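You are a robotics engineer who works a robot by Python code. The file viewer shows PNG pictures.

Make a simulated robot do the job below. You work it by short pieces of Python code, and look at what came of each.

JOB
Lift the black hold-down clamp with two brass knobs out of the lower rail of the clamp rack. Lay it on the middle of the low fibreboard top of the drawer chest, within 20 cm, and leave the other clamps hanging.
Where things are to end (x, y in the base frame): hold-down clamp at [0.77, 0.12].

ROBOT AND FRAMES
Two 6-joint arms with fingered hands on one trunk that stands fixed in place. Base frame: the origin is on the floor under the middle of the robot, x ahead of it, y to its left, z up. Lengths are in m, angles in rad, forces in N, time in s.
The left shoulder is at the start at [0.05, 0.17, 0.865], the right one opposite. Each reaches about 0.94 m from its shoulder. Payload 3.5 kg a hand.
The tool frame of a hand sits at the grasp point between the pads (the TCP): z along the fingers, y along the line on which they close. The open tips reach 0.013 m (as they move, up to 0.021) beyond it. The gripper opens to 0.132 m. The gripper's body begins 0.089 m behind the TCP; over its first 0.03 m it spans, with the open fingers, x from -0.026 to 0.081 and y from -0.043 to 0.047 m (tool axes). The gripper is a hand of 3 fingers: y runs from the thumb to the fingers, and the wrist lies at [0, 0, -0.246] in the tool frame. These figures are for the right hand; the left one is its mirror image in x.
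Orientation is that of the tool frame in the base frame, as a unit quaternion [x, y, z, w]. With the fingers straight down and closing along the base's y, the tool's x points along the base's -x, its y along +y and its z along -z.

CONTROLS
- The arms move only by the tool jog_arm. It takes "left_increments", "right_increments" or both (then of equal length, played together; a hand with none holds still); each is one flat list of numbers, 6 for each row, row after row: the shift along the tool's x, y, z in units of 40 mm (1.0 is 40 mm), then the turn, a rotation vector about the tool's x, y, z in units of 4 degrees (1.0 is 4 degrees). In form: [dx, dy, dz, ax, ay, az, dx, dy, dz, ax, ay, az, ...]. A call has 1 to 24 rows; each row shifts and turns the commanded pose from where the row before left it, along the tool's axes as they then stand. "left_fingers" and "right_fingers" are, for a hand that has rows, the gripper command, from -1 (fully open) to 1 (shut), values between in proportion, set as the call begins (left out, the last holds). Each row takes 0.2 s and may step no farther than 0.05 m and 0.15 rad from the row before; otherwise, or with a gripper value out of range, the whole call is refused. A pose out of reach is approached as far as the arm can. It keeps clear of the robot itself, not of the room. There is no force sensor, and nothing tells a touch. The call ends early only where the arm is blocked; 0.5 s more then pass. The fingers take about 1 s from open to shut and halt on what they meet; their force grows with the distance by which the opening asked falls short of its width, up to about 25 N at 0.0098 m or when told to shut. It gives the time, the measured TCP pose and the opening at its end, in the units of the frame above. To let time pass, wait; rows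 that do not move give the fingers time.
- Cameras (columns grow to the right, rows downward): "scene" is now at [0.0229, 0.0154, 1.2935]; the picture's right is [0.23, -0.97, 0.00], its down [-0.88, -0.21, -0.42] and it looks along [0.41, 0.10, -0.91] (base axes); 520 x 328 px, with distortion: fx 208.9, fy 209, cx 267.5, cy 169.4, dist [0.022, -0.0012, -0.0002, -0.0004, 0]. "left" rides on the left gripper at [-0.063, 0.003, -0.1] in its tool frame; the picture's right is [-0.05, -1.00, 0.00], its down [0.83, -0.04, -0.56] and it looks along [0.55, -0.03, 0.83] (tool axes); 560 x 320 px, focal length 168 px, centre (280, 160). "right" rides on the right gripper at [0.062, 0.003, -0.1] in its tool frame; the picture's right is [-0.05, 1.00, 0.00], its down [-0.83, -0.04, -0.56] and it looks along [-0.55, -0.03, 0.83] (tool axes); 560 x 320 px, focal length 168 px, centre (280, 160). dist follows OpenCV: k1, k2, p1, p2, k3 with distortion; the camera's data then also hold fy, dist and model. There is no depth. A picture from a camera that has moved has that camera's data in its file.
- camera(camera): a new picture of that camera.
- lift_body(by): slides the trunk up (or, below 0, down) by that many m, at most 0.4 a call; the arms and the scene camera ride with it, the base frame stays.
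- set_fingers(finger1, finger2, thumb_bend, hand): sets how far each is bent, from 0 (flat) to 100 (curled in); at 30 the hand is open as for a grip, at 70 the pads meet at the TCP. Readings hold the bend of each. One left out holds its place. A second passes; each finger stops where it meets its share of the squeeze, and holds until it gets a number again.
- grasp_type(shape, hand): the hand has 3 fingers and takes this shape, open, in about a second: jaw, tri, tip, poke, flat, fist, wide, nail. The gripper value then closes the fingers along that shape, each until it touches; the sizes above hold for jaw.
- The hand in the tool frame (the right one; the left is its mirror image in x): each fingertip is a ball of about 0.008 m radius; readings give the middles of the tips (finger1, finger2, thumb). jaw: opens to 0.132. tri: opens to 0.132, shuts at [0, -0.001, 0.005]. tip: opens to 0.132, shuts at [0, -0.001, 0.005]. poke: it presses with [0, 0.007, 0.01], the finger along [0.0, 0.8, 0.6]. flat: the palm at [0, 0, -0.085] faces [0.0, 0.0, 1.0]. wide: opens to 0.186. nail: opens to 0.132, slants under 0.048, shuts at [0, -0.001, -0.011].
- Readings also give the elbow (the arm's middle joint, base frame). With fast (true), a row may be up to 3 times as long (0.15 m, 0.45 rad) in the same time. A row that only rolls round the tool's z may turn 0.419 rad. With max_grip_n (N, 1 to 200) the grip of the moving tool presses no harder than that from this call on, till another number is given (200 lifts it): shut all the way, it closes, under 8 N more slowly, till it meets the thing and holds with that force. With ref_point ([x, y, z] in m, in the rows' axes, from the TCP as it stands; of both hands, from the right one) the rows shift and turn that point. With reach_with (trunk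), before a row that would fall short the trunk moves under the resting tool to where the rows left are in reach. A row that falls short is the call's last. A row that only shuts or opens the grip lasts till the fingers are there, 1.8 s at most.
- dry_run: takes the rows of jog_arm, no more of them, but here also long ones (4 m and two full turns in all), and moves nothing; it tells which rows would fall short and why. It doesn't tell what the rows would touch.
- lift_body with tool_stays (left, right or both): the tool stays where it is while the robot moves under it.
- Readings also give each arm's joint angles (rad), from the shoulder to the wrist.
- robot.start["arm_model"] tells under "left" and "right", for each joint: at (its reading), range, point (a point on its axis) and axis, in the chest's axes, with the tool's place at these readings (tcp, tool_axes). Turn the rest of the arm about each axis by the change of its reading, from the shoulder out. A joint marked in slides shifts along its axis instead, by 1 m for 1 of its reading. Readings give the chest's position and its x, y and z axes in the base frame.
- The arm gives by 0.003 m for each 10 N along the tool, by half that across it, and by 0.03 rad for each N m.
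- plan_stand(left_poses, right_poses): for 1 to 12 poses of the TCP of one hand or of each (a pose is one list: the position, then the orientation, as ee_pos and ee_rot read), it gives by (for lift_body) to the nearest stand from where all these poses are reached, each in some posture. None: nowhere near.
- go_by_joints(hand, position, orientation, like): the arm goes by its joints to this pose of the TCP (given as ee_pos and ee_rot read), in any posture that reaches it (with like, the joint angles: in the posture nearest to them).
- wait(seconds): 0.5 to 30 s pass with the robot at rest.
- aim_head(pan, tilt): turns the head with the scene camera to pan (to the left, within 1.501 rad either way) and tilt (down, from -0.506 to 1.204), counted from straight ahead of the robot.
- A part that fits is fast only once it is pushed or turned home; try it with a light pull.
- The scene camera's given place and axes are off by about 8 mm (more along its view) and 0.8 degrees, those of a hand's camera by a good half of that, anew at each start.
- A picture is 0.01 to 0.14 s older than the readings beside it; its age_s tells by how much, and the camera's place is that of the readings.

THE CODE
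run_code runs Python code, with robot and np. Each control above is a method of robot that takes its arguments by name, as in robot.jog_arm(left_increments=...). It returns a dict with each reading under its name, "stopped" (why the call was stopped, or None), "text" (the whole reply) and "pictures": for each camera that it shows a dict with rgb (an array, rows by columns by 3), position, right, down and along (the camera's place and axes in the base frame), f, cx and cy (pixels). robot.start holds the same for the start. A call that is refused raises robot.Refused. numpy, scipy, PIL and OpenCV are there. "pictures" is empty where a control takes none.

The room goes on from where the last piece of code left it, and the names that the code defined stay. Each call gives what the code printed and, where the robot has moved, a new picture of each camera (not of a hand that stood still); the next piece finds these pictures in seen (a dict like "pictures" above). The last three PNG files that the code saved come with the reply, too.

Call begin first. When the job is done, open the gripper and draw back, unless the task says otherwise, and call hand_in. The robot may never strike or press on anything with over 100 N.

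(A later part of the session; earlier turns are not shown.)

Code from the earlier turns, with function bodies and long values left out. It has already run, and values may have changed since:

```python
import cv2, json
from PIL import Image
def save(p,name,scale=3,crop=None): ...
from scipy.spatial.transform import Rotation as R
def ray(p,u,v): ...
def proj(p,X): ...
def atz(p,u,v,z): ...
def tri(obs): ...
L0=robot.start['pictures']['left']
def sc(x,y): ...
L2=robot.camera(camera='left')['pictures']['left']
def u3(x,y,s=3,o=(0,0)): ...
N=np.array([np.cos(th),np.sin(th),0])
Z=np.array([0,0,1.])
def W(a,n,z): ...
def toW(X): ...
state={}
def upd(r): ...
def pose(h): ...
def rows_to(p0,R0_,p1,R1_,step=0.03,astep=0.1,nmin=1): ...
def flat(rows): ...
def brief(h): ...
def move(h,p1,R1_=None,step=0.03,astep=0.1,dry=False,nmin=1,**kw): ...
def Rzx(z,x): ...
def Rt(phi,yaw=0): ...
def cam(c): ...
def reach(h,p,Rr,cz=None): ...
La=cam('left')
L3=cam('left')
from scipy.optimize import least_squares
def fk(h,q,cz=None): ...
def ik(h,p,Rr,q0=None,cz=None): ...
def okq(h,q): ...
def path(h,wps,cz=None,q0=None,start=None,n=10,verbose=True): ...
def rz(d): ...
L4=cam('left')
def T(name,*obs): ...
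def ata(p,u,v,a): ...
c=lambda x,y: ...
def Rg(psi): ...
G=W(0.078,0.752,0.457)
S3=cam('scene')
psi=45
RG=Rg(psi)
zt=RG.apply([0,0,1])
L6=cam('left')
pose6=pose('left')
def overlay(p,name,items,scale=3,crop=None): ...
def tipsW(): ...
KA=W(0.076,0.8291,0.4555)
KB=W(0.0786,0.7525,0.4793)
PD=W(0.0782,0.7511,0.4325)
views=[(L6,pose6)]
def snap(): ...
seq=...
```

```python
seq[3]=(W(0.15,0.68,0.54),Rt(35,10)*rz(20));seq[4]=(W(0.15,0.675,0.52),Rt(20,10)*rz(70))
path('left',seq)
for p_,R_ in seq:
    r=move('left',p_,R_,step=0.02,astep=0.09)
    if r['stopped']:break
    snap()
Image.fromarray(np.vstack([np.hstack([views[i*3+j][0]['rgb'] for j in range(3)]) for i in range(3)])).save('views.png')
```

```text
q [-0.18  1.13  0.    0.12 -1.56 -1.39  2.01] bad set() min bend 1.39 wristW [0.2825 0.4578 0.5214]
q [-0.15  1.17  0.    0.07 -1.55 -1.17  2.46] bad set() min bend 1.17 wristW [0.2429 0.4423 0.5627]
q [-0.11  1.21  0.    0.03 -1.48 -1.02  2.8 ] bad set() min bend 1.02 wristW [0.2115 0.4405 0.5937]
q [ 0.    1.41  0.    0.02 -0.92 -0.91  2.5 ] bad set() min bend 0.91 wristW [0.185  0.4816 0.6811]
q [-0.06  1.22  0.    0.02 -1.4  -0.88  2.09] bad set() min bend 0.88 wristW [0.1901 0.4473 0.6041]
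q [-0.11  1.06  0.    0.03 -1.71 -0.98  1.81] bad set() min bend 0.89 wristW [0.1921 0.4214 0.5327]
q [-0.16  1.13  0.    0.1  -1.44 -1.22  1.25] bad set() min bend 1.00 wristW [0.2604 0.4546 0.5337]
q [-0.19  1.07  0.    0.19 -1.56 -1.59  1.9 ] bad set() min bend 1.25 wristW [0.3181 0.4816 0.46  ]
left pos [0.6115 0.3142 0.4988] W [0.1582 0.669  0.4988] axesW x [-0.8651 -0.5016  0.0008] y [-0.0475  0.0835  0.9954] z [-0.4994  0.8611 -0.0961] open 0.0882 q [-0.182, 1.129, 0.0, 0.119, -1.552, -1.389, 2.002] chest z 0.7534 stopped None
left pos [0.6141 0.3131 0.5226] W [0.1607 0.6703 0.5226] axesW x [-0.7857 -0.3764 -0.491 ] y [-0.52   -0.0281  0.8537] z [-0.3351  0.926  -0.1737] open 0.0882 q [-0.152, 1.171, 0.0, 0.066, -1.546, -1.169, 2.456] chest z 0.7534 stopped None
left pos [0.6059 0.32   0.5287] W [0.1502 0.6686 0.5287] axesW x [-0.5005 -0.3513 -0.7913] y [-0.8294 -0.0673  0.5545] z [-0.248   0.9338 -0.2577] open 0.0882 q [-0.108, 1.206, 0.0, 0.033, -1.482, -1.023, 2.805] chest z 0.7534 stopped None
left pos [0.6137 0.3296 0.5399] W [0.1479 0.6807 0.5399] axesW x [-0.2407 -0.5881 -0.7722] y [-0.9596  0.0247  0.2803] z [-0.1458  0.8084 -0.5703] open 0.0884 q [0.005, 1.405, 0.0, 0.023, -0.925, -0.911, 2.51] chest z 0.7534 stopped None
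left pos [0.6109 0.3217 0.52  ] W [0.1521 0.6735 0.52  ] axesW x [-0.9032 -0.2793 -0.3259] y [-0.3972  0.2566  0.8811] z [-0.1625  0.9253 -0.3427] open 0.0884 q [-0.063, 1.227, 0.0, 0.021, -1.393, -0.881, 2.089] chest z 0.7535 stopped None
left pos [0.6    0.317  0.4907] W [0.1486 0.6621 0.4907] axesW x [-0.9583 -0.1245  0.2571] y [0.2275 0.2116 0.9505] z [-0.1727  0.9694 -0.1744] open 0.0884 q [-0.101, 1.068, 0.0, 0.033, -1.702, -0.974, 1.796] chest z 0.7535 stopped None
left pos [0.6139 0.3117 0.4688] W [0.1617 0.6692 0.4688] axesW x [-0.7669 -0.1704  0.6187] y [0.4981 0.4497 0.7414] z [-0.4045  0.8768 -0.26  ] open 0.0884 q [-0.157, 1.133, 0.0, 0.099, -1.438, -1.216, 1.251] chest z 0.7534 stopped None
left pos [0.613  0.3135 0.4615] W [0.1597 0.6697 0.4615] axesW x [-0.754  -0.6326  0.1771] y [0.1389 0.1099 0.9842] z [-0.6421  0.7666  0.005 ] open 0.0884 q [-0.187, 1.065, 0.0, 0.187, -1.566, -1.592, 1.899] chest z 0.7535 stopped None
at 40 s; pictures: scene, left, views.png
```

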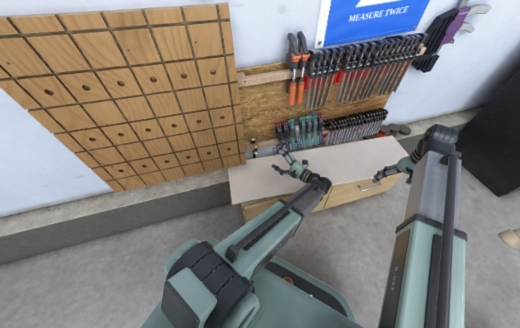

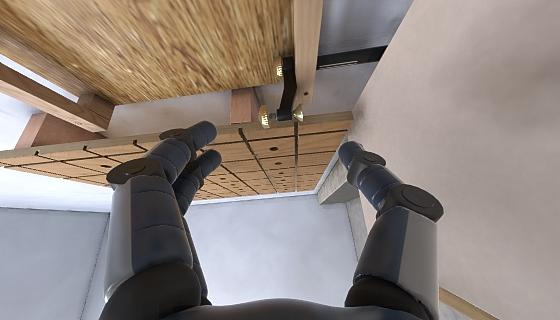

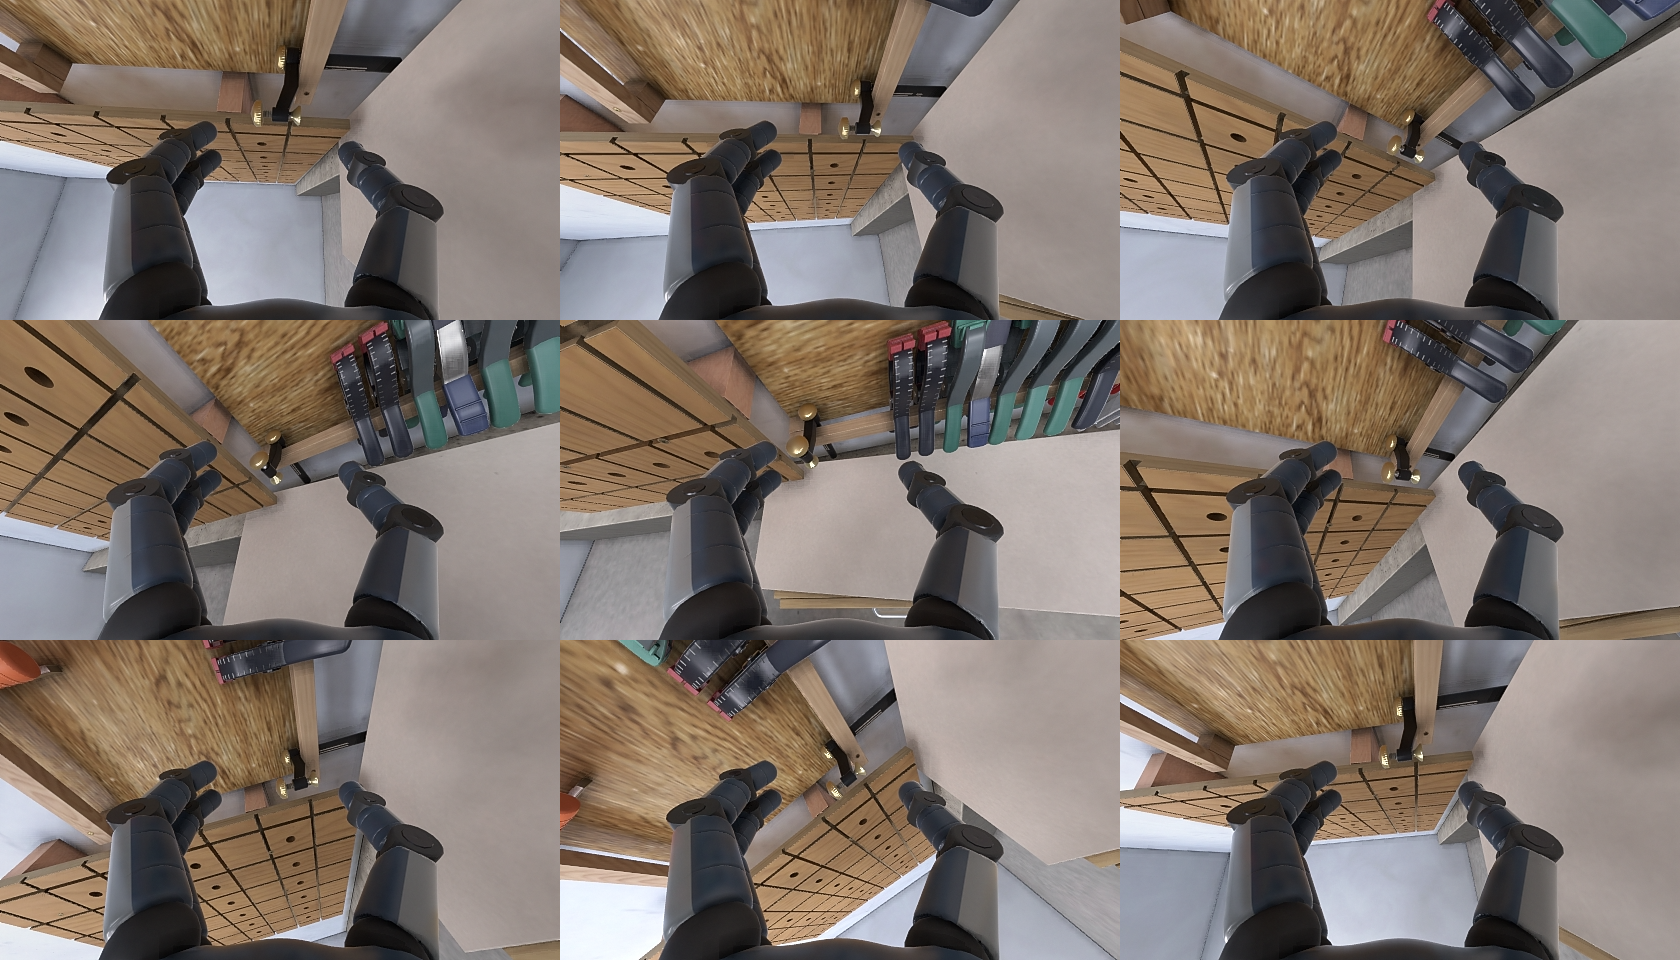

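```python
pics=[v[0] for v in views]+[L3,L4]
sift=cv2.SIFT_create(contrastThreshold=0.015)
def feats(p):
    g=cv2.cvtColor(np.ascontiguousarray(p['rgb']),cv2.COLOR_RGB2GRAY)
    g=cv2.resize(g,None,fx=2,fy=2,interpolation=cv2.INTER_CUBIC)
    m=np.full(g.shape,255,np.uint8)
    m[2*115:,2*100:2*228]=0;m[2*136:,2*332:2*448]=0;m[2*292:]=0
    k,d=sift.detectAndCompute(g,m)
    return np.array([[(x.pt[0]+.5)/2-.5-0.125,(x.pt[1]+.5)/2-.5-0.125] for x in k]),d
F=[feats(p) for p in pics]
bf=cv2.BFMatcher()
parent={}
def find(x):
    while parent.setdefault(x,x)!=x:x=parent[x]
    return x
for i in range(len(pics)):
    for j in range(i+1,len(pics)):
        ms=bf.knnMatch(F[i][1],F[j][1],k=2);cnt=0
        for a,b in ms:
            if a.distance<0.72*b.distance:
                X,e=tri([(pics[i],*F[i][0][a.queryIdx]),(pics[j],*F[j][0][a.trainIdx])])
                w=toW(X)
                if np.abs(e).max()<2.5 and 0.68<w[1]<0.92 and -0.5<w[0]<0.6:
                    parent[find((i,a.queryIdx))]=find((j,a.trainIdx));cnt+=1
tr={}
for x in list(parent):tr.setdefault(find(x),[]).append(x)
tracks=[]
for t in tr.values():
    if len(t)>=3 and len({i for i,_ in t})==len(t):
        X,e=tri([(pics[i],*F[i][0][k]) for i,k in t])
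        if np.abs(e).max()<4: tracks.append((X,[(i,*F[i][0][k]) for i,k in t]))
print(len(tracks),np.bincount([o[0] for t in tracks for o in t[1]]))
from scipy.sparse import lil_matrix
obs=np.array([(ti,*o) for ti,t in enumerate(tracks) for o in t[1]])
ti=obs[:,0].astype(int);vi=obs[:,1].astype(int);uv=obs[:,2:]
C0=np.array([p['position'] for p in pics]);RC0=R.from_matrix(np.array([np.stack([p['right'],p['down'],p['along']],1) for p in pics]))
nv=len(pics)
def unpack(x):
    m=x[:6];v=x[8:8+6*nv].reshape(nv,6);X=x[8+6*nv:].reshape(-1,3)
    RC=RC0*R.from_rotvec(v[:,3:]+m[3:]);C=C0+RC0.apply(v[:,:3]+m[:3]);return m,v,X,RC,C
def res(x):
    m,v,X,RC,C=unpack(x)
    c=RC[vi].inv().apply(X[ti]-C[vi])
    e=np.stack([280+x[6]+168.5*c[:,0]/c[:,2],160+x[7]+168.5*c[:,1]/c[:,2]],1)-uv
    e=e/0.35;nr=np.linalg.norm(e,axis=1,keepdims=True);e=e/np.sqrt(np.sqrt(1+nr**2/4))
    return np.r_[e.ravel(),(v/[.0006,.0006,.0006,.003,.003,.003]).ravel(),m/[.004,.004,.004,.008,.008,.008],(x[6:8]+0.5)/0.3]
x0=np.r_[np.zeros(8+6*nv),np.array([t[0] for t in tracks]).ravel()]
s=least_squares(res,x0,x_scale='jac',max_nfev=30)
m,v,X,RC,C=unpack(s.x)
cov=np.linalg.inv(s.jac.T@s.jac)
print('mount',m,'sd',np.sqrt(np.diag(cov))[:6],'pp',s.x[6:8],'rms',np.sqrt(np.mean(s.fun[:2*len(obs)]**2))*0.35)
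print(v)
```

```text
1096 [276 554 677 567 338 674 494 301 461 161 461]
mount [-0.0001 -0.0007 -0.0014 -0.005  -0.0015  0.0052] sd [0.0006 0.0007 0.0018 0.0021 0.0028 0.0026] pp [-0.4358 -0.6643] rms 0.22217938764188142
[[ 0.0005 -0.0009  0.0006  0.003   0.0019  0.0004]
 [ 0.0001 -0.0001  0.0004 -0.0018 -0.0007 -0.0003]
 [ 0.0005  0.0002 -0.001  -0.0014 -0.0012 -0.001 ]
 [-0.0002 -0.0002  0.0004  0.0006  0.0018  0.0005]
 [ 0.0003 -0.0005  0.0001  0.0002 -0.0019  0.002 ]
 [ 0.0003  0.0004 -0.0007 -0.001  -0.0002  0.0007]
 [-0.0006  0.0007 -0.0004 -0.0023 -0.0018 -0.0006]
 [-0.0005  0.0002 -0.0006  0.0019  0.001  -0.0005]
 [-0.0001  0.0001  0.0002  0.0019  0.001  -0.0001]
 [-0.0003  0.0001  0.0003  0.0002  0.0003  0.0008]
 [ 0.     -0.0001  0.0006 -0.0021 -0.0005 -0.0012]]
at 40 s; pictures: none, as the robot has not moved
```

```python
def mk(p,Cc,Rc):
    M=Rc.as_matrix();q=dict(p);q.update(position=Cc,right=M[:,0],down=M[:,1],along=M[:,2],cx=280+s.x[6],cy=160+s.x[7]);return q
MOUNT=m.copy();PP=s.x[6:8].copy()
P=[mk(pics[i],C[i],RC[i]) for i in range(nv)]
def cal(p):
    Rc=R.from_matrix(np.stack([p['right'],p['down'],p['along']],1))
    M=(Rc*R.from_rotvec(MOUNT[3:])).as_matrix();q=dict(p)
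    q.update(position=p['position']+Rc.apply(MOUNT[:3]),right=M[:,0],down=M[:,1],along=M[:,2],cx=280+PP[0],cy=160+PP[1]);return q
c6=lambda x,y:u3(x,y,5,(130,30))
kb=T('knobB rim centre',(P[0],*c6(643,417)),(P[9],*u3(699,298)),(P[10],*u3(787,450)))
ka=T('knobA rim centre',(P[0],*c6(765,143)),(P[9],*u3(719,186)),(P[10],*u3(770,360)))
pd=T('pad bottom',(P[0],*c6(850,428)),(P[9],*u3(720,349)),(P[10],*u3(868,435)))
def ring(cen,r,ax=Z):
    e1=np.cross(ax,[0.31,0.77,0.1]);e1/=np.linalg.norm(e1);e2=np.cross(ax,e1);t=np.linspace(0,2*np.pi,40)
    return cen+r*(np.outer(np.cos(t),e1)+np.outer(np.sin(t),e2))
def crop_overlay(p,curves,cen,half=40,scale=7):
    c=np.round(proj(p,cen)[0]).astype(int);o=c-half
    im=cv2.copyMakeBorder(np.ascontiguousarray(p['rgb']),200,200,200,200,cv2.BORDER_CONSTANT)[o[1]+200:o[1]+200+2*half,o[0]+200:o[0]+200+2*half]
    im=cv2.resize(im,None,fx=scale,fy=scale,interpolation=cv2.INTER_CUBIC)
    for cv_ in curves:
        q=((proj(p,cv_)-o+.5)*scale-.5).round().astype(np.int32);cv2.polylines(im,[q],False,(0,255,0),1)
    return im
curves=[ring(W(*kb),0.016),ring(W(*ka),0.016),ring(W(*pd),0.012),np.array([W(*ka),W(ka[0],ka[1],0.30)])]
ims=[crop_overlay(P[i],curves,W(0.078,0.77,0.455),45,6) for i in (0,4,9,8,7,3)]
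Image.fromarray(np.vstack([np.hstack(ims[:3]),np.hstack(ims[3:])])).save('fit.png')
Xw=np.array([toW(x) for x in X]);sel=(Xw[:,1]>0.83)&(Xw[:,2]>0.5)&(Xw[:,0]<0.19)&(Xw[:,0]>0.03)
print('OSB plane n=',np.linalg.lstsq(np.c_[Xw[sel][:,0]-0.08,Xw[sel][:,2]-0.5,np.ones(sel.sum())],Xw[sel][:,1],rcond=None)[0],np.median(Xw[sel][:,1]))
```

```text
knobB rim centre [0.0791 0.7499 0.4807] [[np.float64(0.3), np.float64(-0.0)], [np.float64(0.2), np.float64(0.0)], [np.float64(-0.2), np.float64(0.2)]]
knobA rim centre [0.0761 0.827  0.4553] [[np.float64(-0.3), np.float64(0.2)], [np.float64(0.0), np.float64(-0.4)], [np.float64(0.4), np.float64(-0.0)]]
pad bottom [0.0781 0.7491 0.4329] [[np.float64(0.1), np.float64(0.6)], [np.float64(-0.0), np.float64(-0.1)], [np.float64(-0.2), np.float64(-0.3)]]
OSB plane n= [ 0.0774 -0.0039  0.8429] 0.8442141906522298
at 40 s; pictures: fit.png
```

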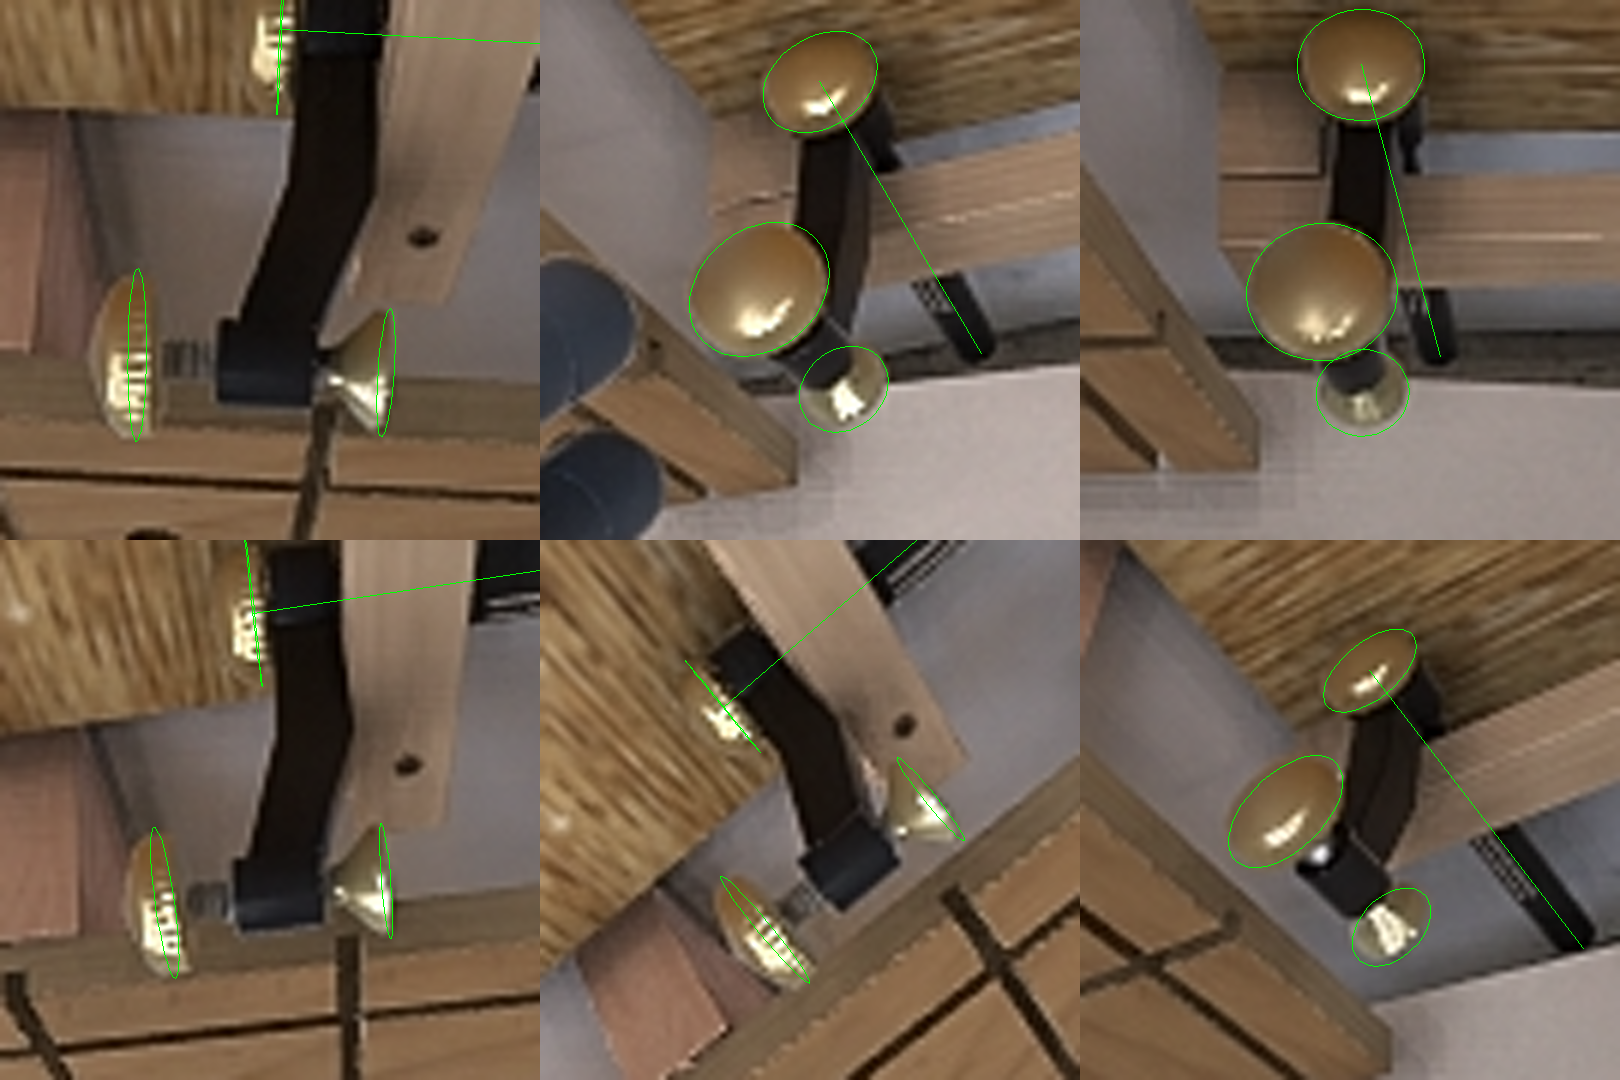

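```python
def atz_(p,u,v,z): return toW(atz(p,u,v,z))
print('rail back/front top edge',atz_(P[9],*u3(760,238),0.43),atz_(P[9],*u3(760,268),0.43))
SC=W(0.0787,0.7496,0.459)
G=SC-0.004*zt
move('left',G-0.07*zt,RG,step=0.015,astep=0.06)
move('left',G-0.03*zt,RG,step=0.01)
L7=cal(cam('left'))
im=crop_overlay(L7,curves,W(0.078,0.75,0.459),100,5);Image.fromarray(im).save('l7.png')
```

```text
rail back/front top edge [0.0942 0.8165 0.43  ] [0.0953 0.7983 0.43  ]
left pos [0.6159 0.3539 0.4588] W [0.1309 0.6982 0.4588] axesW x [-0.7096 -0.7046 -0.0001] y [-0.001  0.001  1.   ] z [-0.7046  0.7096 -0.0014] open 0.0884 q [-0.113, 1.077, 0.0, 0.204, -1.555, -1.6, 2.065] chest z 0.7534 stopped None
left pos [0.6168 0.3918 0.4579] W [0.1027 0.7235 0.4579] axesW x [-0.7035 -0.7106  0.    ] y [-0.  0.  1.] z [-0.7106  0.7035  0.    ] open 0.0884 q [-0.042, 1.077, 0.0, 0.204, -1.585, -1.545, 2.065] chest z 0.7534 stopped None
at 42 s; pictures: scene, left, l7.png
```

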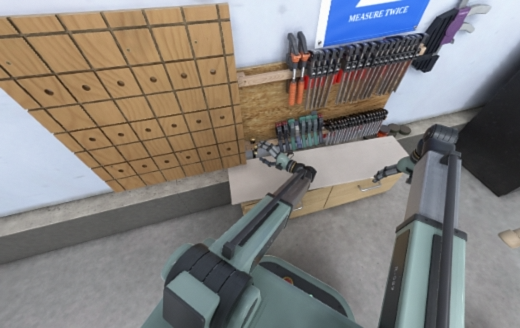

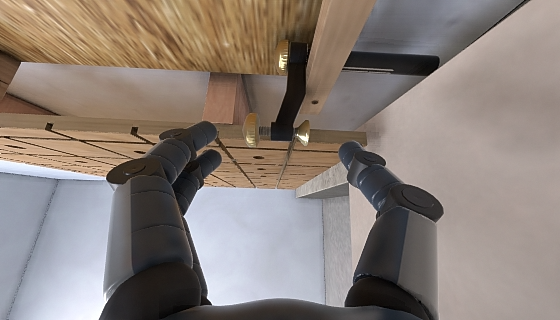

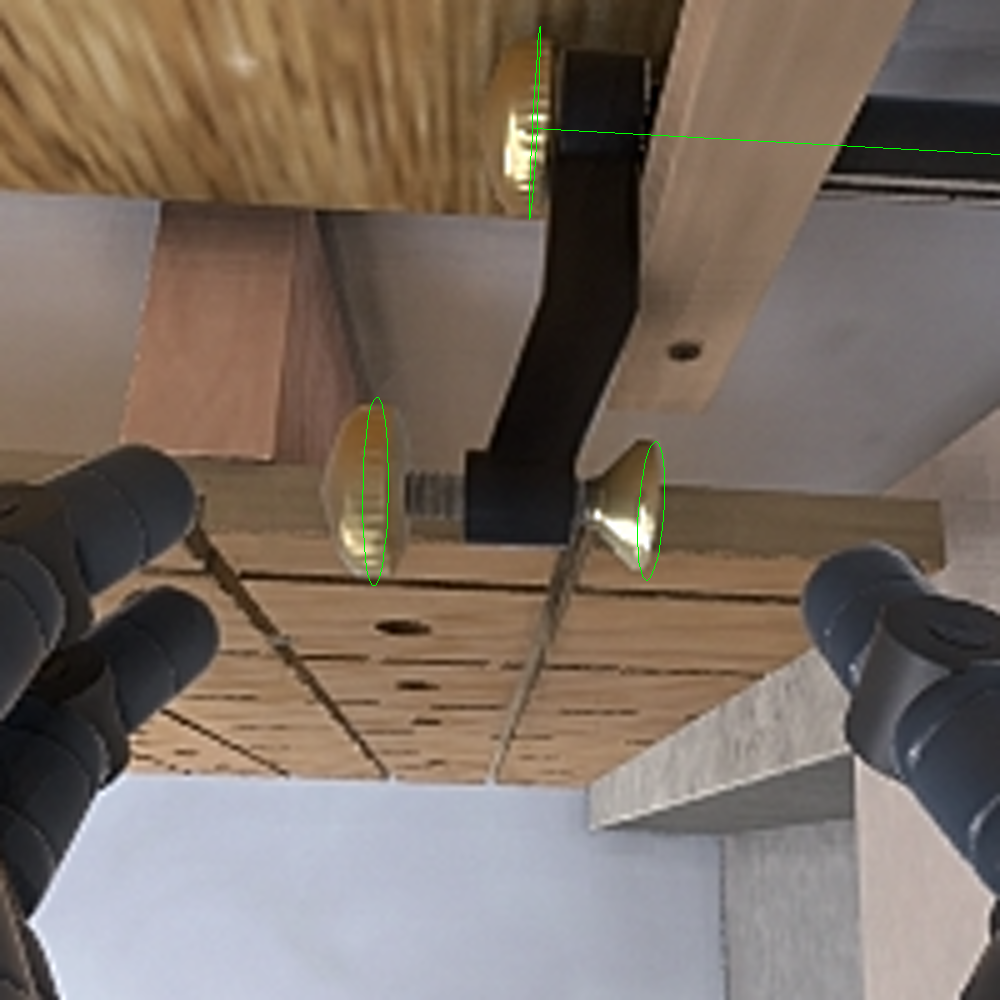

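```python
print('post end',ata(L7,436,65,0.076))
move('left',G,RG,step=0.008)
def fingers(v,h='left',n=3,**kw):
    r=upd(robot.jog_arm(**{h+'_increments':[0.0]*(6*n),h+'_fingers':v},**kw));brief(h);print(state[h+'_fingertips'],state[h+'_bend']);return r
fingers(0.0)
L8=cal(cam('left'))
p_,R_=pose('left');print('screw in tool',R_.inv().apply(SC-p_))
im=crop_overlay(L8,curves,W(0.078,0.75,0.459),100,5);Image.fromarray(im).save('l8.png')
```

```text
post end [0.076  0.8277 0.3038]
left pos [0.621  0.4234 0.459 ] W [0.0814 0.7472 0.459 ] axesW x [-0.7066 -0.7076 -0.0015] y [-0.002  -0.0001  1.    ] z [-0.7076  0.7066 -0.0014] open 0.0884 q [0.014, 1.08, 0.0, 0.204, -1.616, -1.489, 2.063] chest z 0.7534 stopped None
left pos [0.6209 0.4234 0.459 ] W [0.0813 0.7471 0.459 ] axesW x [-0.7066 -0.7076 -0.0015] y [-0.002  -0.0001  1.    ] z [-0.7076  0.7066 -0.0014] open 0.0658 q [0.014, 1.08, 0.0, 0.204, -1.616, -1.487, 2.063] chest z 0.7534 stopped None
[[-0.012, 0.0411, 0.0045], [0.0127, 0.0408, 0.0051], [0.0, -0.0425, 0.0048]] [50.0, 50.0, 50.0]
screw in tool [0.0001 0.     0.0036]
at 45 s; pictures: scene, left, l8.png
```

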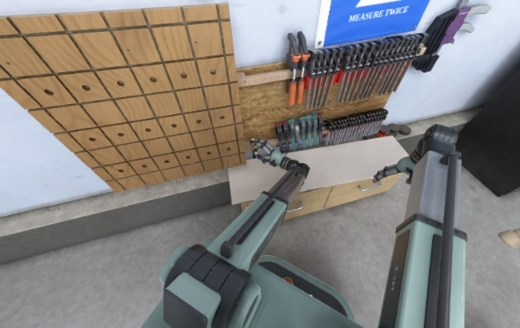

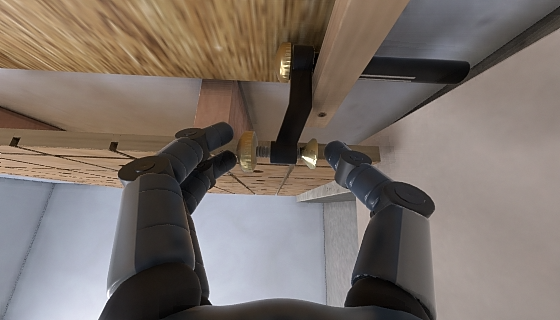

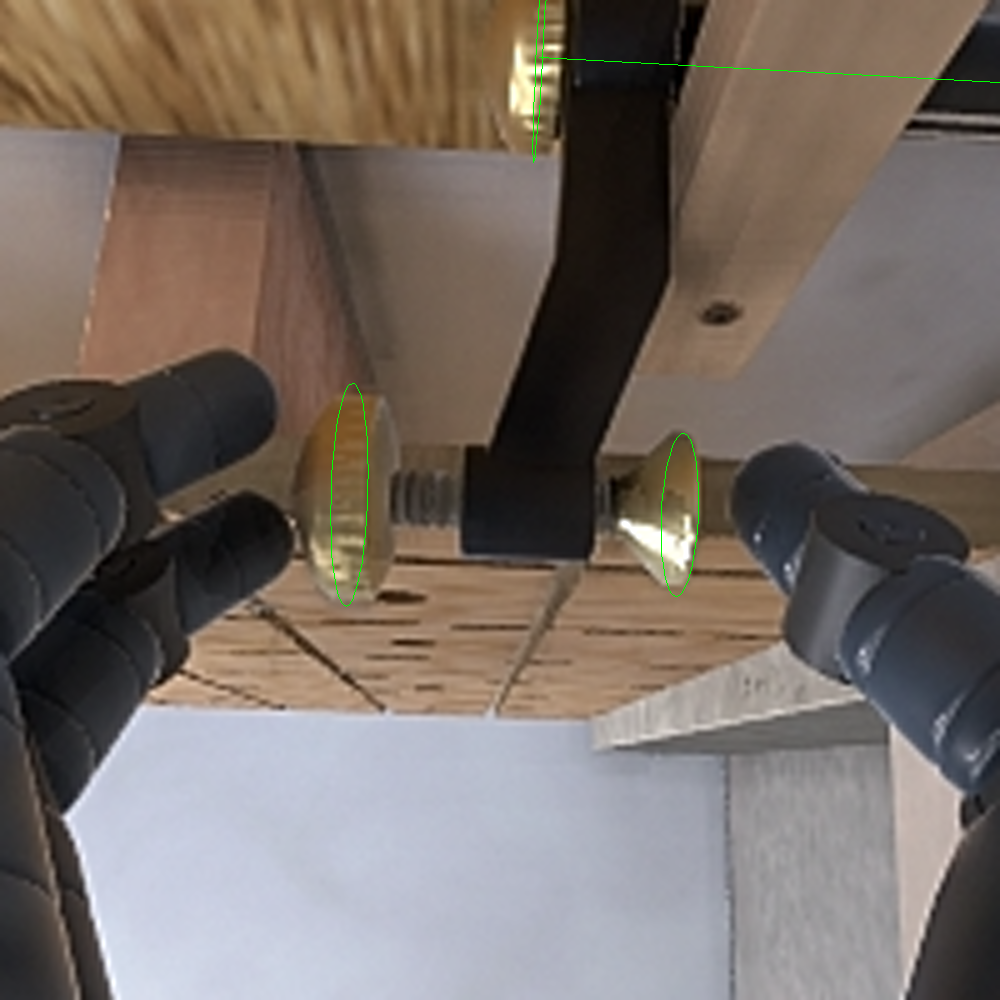

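```python
fingers(1.0,n=6)
L9=cal(cam('left'))
im=crop_overlay(L9,curves,W(0.078,0.77,0.44),130,4);Image.fromarray(im).save('l9.png')
```

```text
left pos [0.621  0.4238 0.4589] W [0.081  0.7474 0.4589] axesW x [-0.7066 -0.7076 -0.0014] y [ 0.0001 -0.002   1.    ] z [-0.7076  0.7066  0.0015] open 0.0512 q [0.016, 1.08, 0.0, 0.204, -1.616, -1.487, 2.063] chest z 0.7534 stopped None
[[-0.0128, 0.0369, 0.0042], [0.0117, 0.0376, 0.0049], [-0.0004, -0.0314, 0.0043]] [53.0, 53.0, 56.0]
at 47 s; pictures: scene, left, l9.png
```

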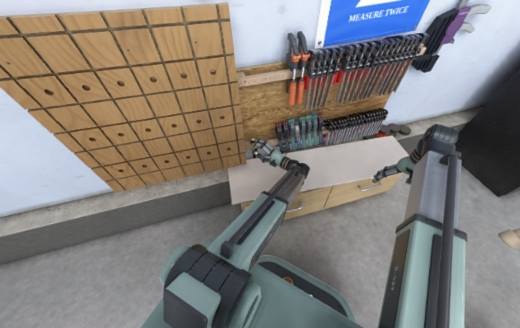

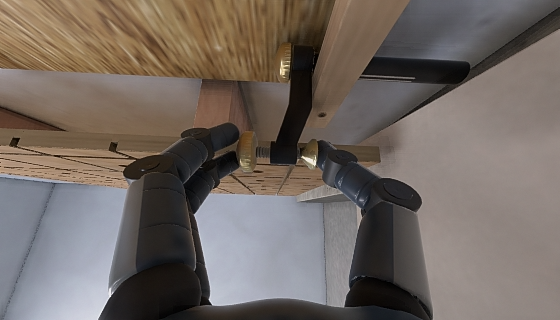

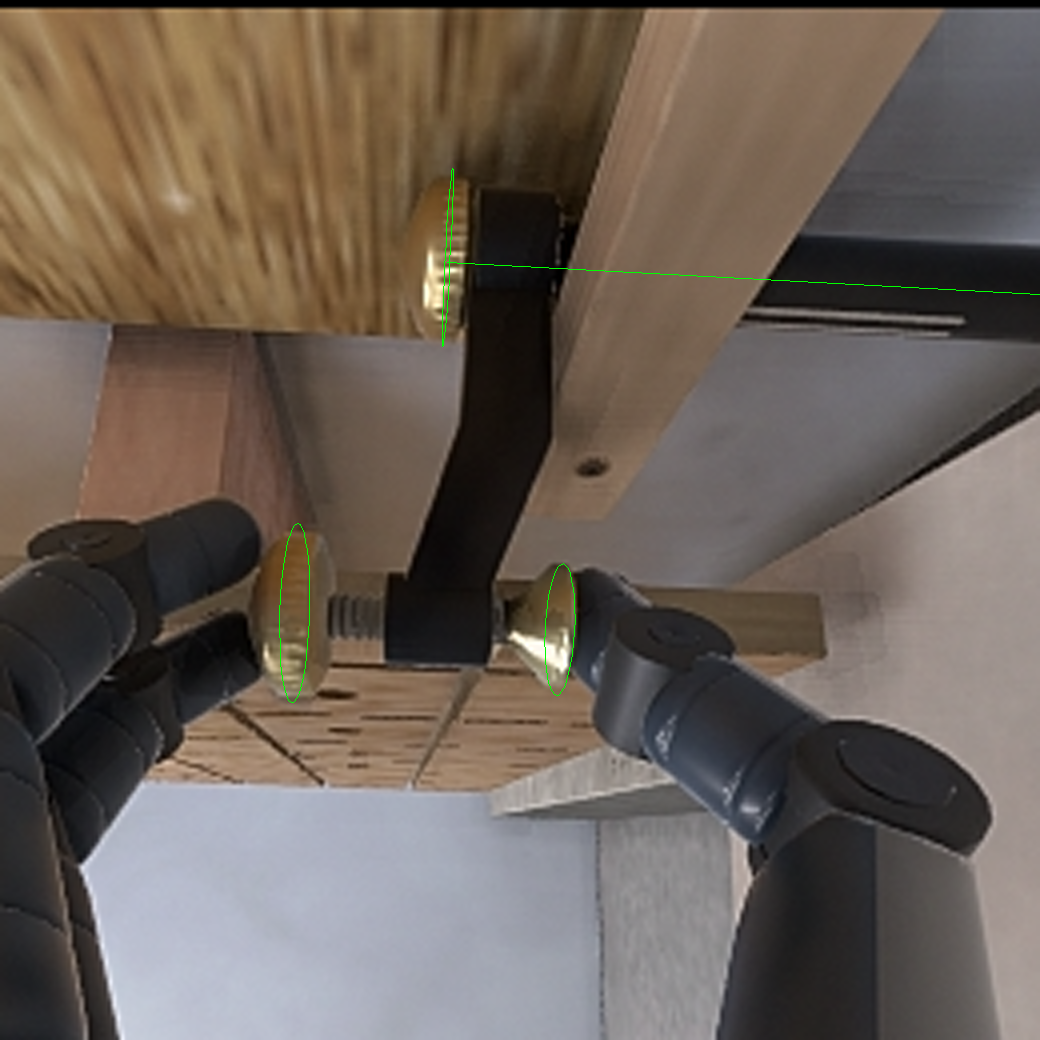

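```python
pg,Rgr=pose('left')
def toTool(Xs): return Rgr.inv().apply(np.array(Xs)-pg)
PE=W(0.076,0.8277,0.3038)
model=[toTool(c_) for c_ in [ring(W(*kb),0.016),ring(W(*ka),0.016),ring(W(*pd),0.012),np.array([W(*ka),PE]),ring(PE,0.0095)]]
def show(name,scale=4,crop=(180,10,520,210)):
    p=cal(cam('left'));pp,RR=pose('left')
    im=cv2.resize(np.ascontiguousarray(p['rgb'][crop[1]:crop[3],crop[0]:crop[2]]),None,fx=scale,fy=scale,interpolation=cv2.INTER_CUBIC)
    for cv_ in model:
        q=((proj(p,pp+RR.apply(cv_))-crop[:2]+.5)*scale-.5).round().astype(np.int32);cv2.polylines(im,[q],False,(0,255,0),1)
    Image.fromarray(im).save(name);print(state['left_fingertips'],state['left_opening']);return p
move('left',G+0.015*Z,RG,step=0.003)
L10=show('l10.png')
```

```text
left pos [0.622  0.4233 0.4748] W [0.0821 0.7479 0.4748] axesW x [-0.7086 -0.7056  0.004 ] y [-0.0023  0.0079  1.    ] z [-0.7056  0.7086 -0.0072] open 0.051 q [0.014, 1.105, 0.0, 0.197, -1.609, -1.485, 2.033] chest z 0.7534 stopped None
[[-0.012, 0.0355, 0.0051], [0.0122, 0.0355, 0.0048], [-0.0004, -0.0314, 0.0043]] 0.051
at 49 s; pictures: scene, left, l10.png
```

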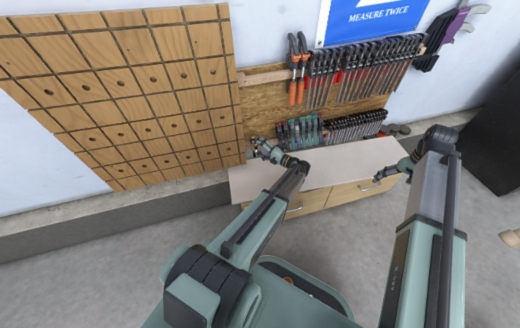

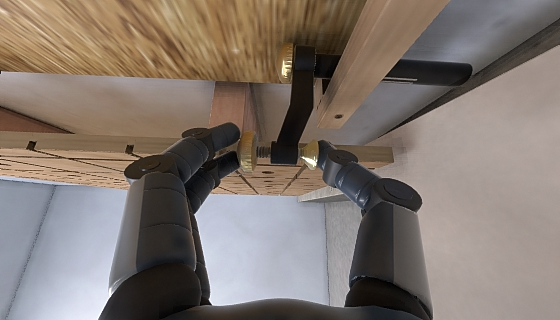

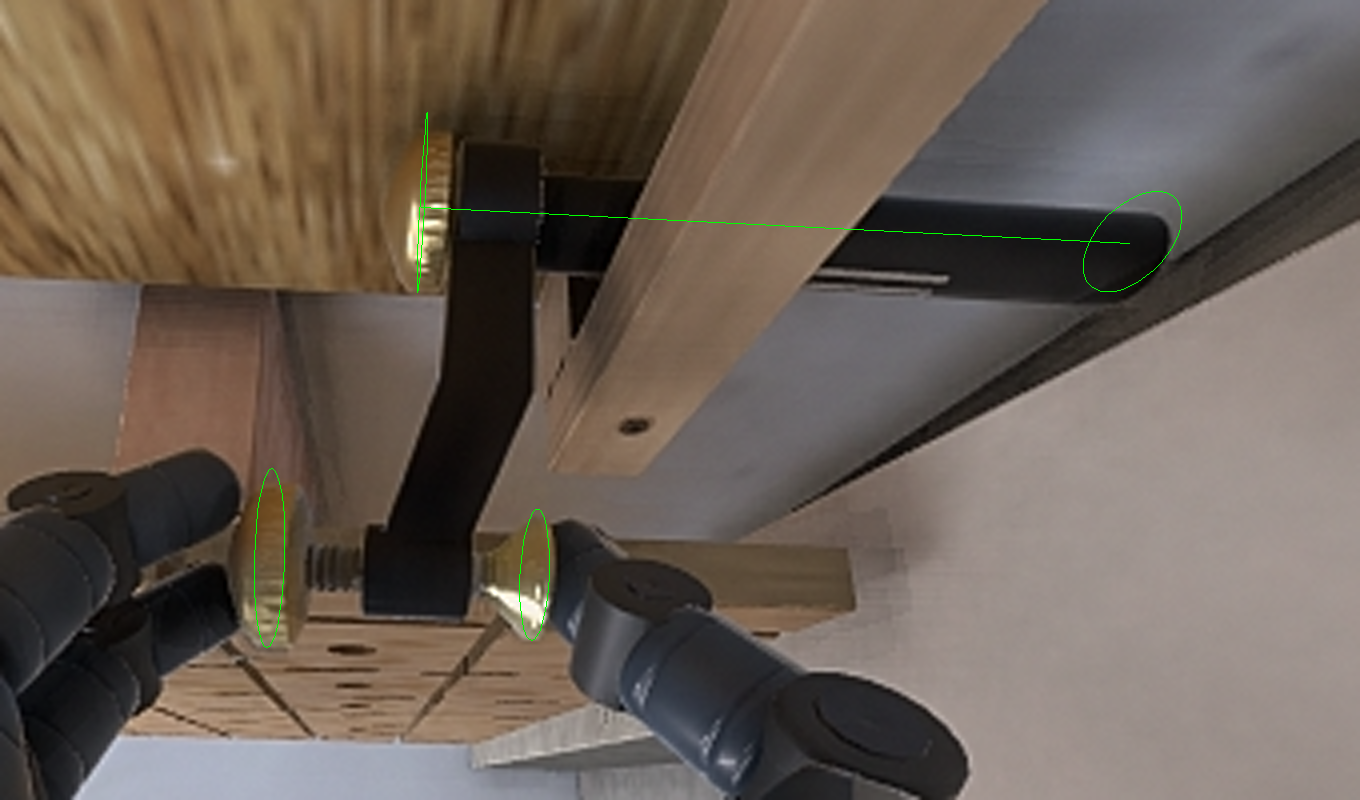

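```python
move('left',G+0.075*Z-0.0005*N,RG,step=0.004)
L11=show('l11.png')
```

```text
left pos [0.6203 0.4212 0.5313] W [0.0826 0.7452 0.5313] axesW x [-0.7096 -0.7046  0.0001] y [ 0.001 -0.001  1.   ] z [-0.7046  0.7096  0.0014] open 0.051 q [0.012, 1.189, 0.0, 0.173, -1.609, -1.487, 1.957] chest z 0.7534 stopped None
[[-0.012, 0.0355, 0.0051], [0.0122, 0.0355, 0.0048], [-0.0004, -0.0314, 0.0043]] 0.051
at 52 s; pictures: scene, left, l11.png
```

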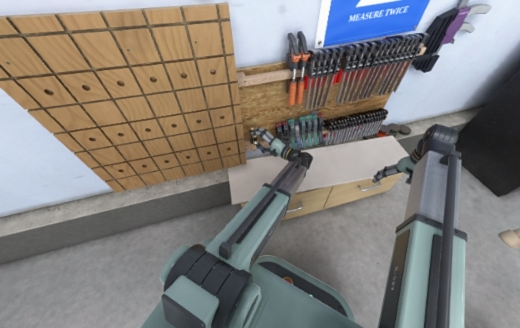

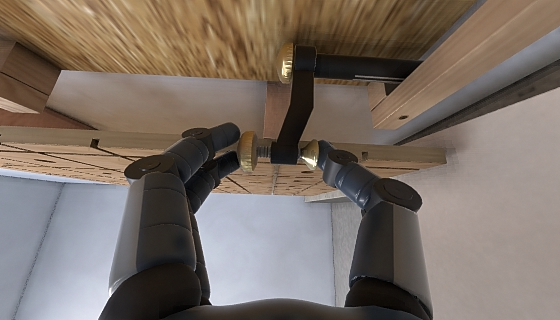

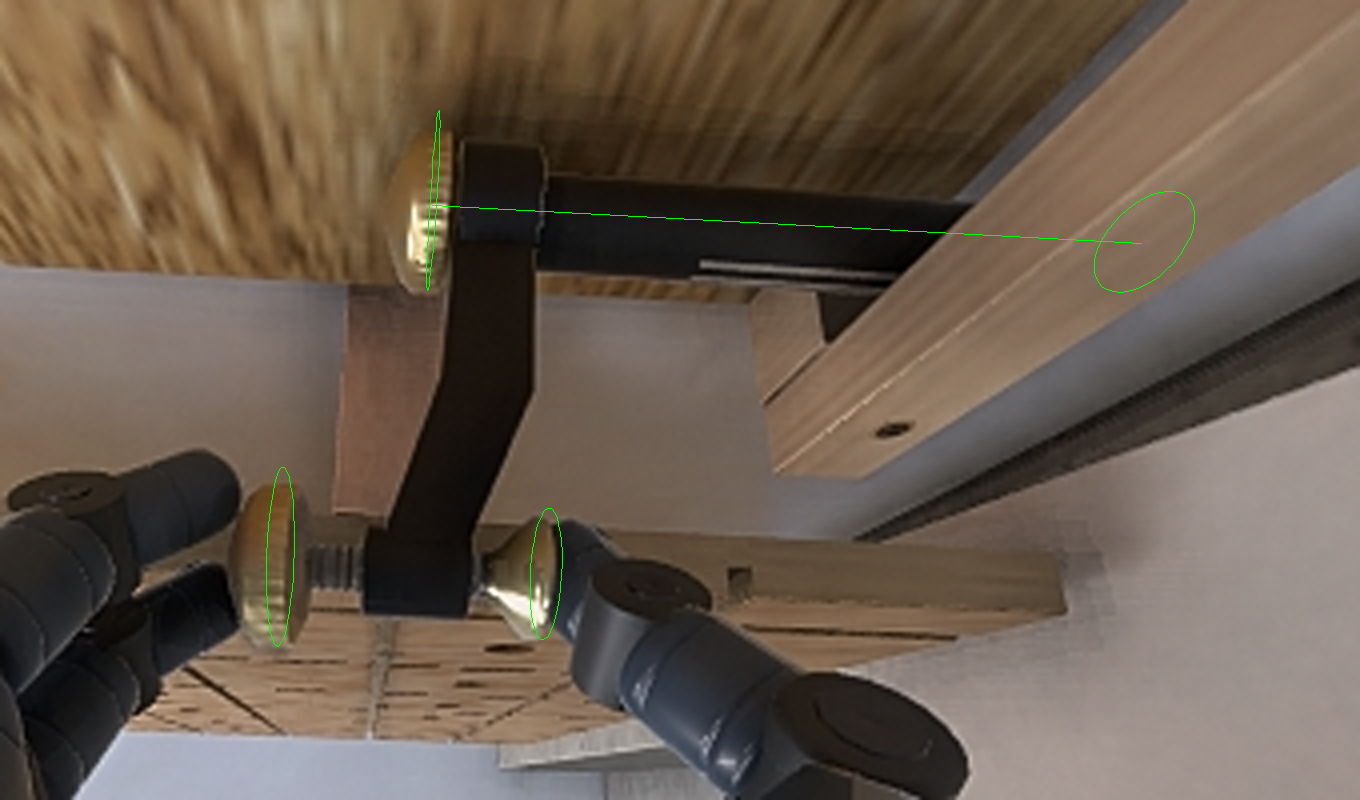

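```python
def settle(): upd(robot.wait(seconds=0.5))
settle();brief('left')
move('left',G+0.15*Z-0.001*N,RG,step=0.004);settle();brief('left')
L12=show('l12.png')
```

```text
left pos [0.6192 0.4208 0.5323] W [0.0822 0.7441 0.5323] axesW x [-0.7096 -0.7046  0.0001] y [ 0.001 -0.001  1.   ] z [-0.7046  0.7096  0.0014] open 0.051 q [0.01, 1.187, 0.0, 0.173, -1.609, -1.489, 1.957] chest z 0.7534 stopped None
left pos [0.6191 0.4242 0.6082] W [0.0795 0.7463 0.6082] axesW x [-0.7026 -0.7116 -0.0014] y [ 0.0001 -0.002   1.    ] z [-0.7116  0.7026  0.0015] open 0.051 q [0.014, 1.314, 0.0, 0.15, -1.595, -1.489, 1.833] chest z 0.7534 stopped None
left pos [0.6191 0.4241 0.6084] W [0.0796 0.7462 0.6084] axesW x [-0.7026 -0.7116 -0.0014] y [ 0.0001 -0.002   1.    ] z [-0.7116  0.7026  0.0015] open 0.051 q [0.014, 1.314, 0.0, 0.15, -1.595, -1.489, 1.833] chest z 0.7534 stopped None
[[-0.012, 0.0355, 0.0051], [0.0122, 0.0355, 0.0048], [-0.0004, -0.0314, 0.0043]] 0.051
at 58 s; pictures: scene, left, l12.png
```

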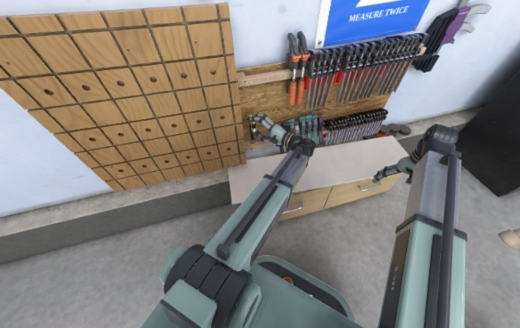

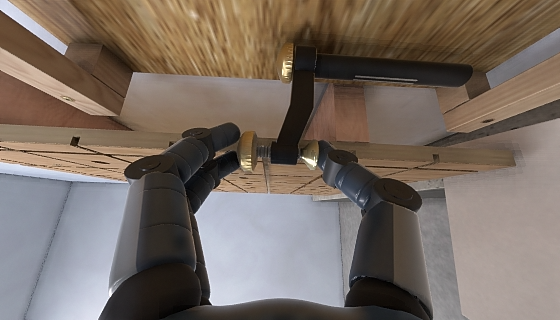

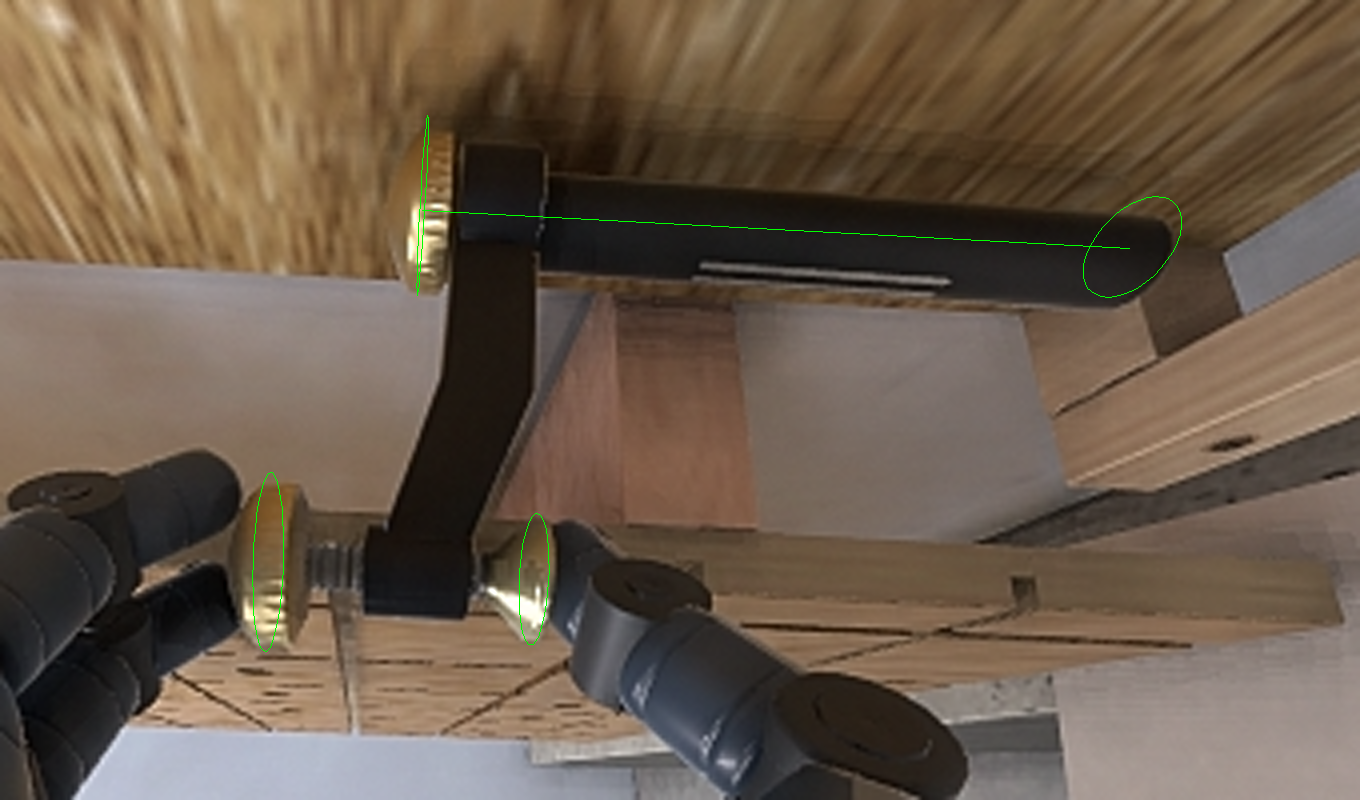

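```python
path('left',[(W(0.12,0.60,0.61),RG)])
move('left',W(0.09,0.70,0.615),RG,step=0.006)
move('left',W(0.13,0.59,0.60),RG,step=0.01);settle();brief('left')
L13=show('l13.png')
cands=[P[6],P[7],cal(La),cal(L0),cal(L2),P[4],L13]
ims=[crop_overlay(p,[],W(-0.075,0.556,0.33),20,10) if 0<proj(p,W(-0.075,0.556,0.33))[0][0]<560 else np.zeros((400,400,3),np.uint8) for p in cands]
print([np.round(proj(p,W(-0.075,0.556,0.33))[0]).astype(int)-20 for p in cands])
Image.fromarray(np.vstack([np.hstack(ims[:4]),np.hstack(ims[4:]+[ims[0]*0])])).save('corner.png')
```

```text
q [-0.25  1.28  0.    0.08 -1.52 -1.73  1.87] bad set() min bend 1.51 wristW [0.2939 0.4261 0.61  ]
left pos [0.5904 0.3856 0.6145] W [0.0902 0.6994 0.6145] axesW x [-0.7096 -0.7046 -0.0056] y [-0.0028 -0.0051  1.    ] z [-0.7046  0.7096  0.0016] open 0.051 q [-0.058, 1.311, 0.0, 0.12, -1.578, -1.548, 1.836] chest z 0.7534 stopped None
left pos [0.533  0.2839 0.599 ] W [0.1303 0.5897 0.599 ] axesW x [-0.7035 -0.7106  0.0058] y [0.0059 0.0022 1.    ] z [-0.7106  0.7035  0.0026] open 0.051 q [-0.274, 1.262, 0.0, 0.087, -1.511, -1.763, 1.88] chest z 0.7534 stopped None
left pos [0.5331 0.2838 0.599 ] W [0.1304 0.5897 0.599 ] axesW x [-0.7035 -0.7106  0.0058] y [0.0059 0.0022 1.    ] z [-0.7106  0.7035  0.0026] open 0.051 q [-0.274, 1.262, 0.0, 0.087, -1.511, -1.763, 1.88] chest z 0.7534 stopped None
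[[-0.012, 0.0355, 0.0051], [0.0122, 0.0355, 0.0048], [-0.0004, -0.0314, 0.0043]] 0.051
[array([442, 290]), array([465, 203]), array([179,  84]), array([319,  28]), array([295,  28]), array([171, 246]), array([398, 181])]
at 63 s; pictures: scene, left, l13.png, corner.png
```

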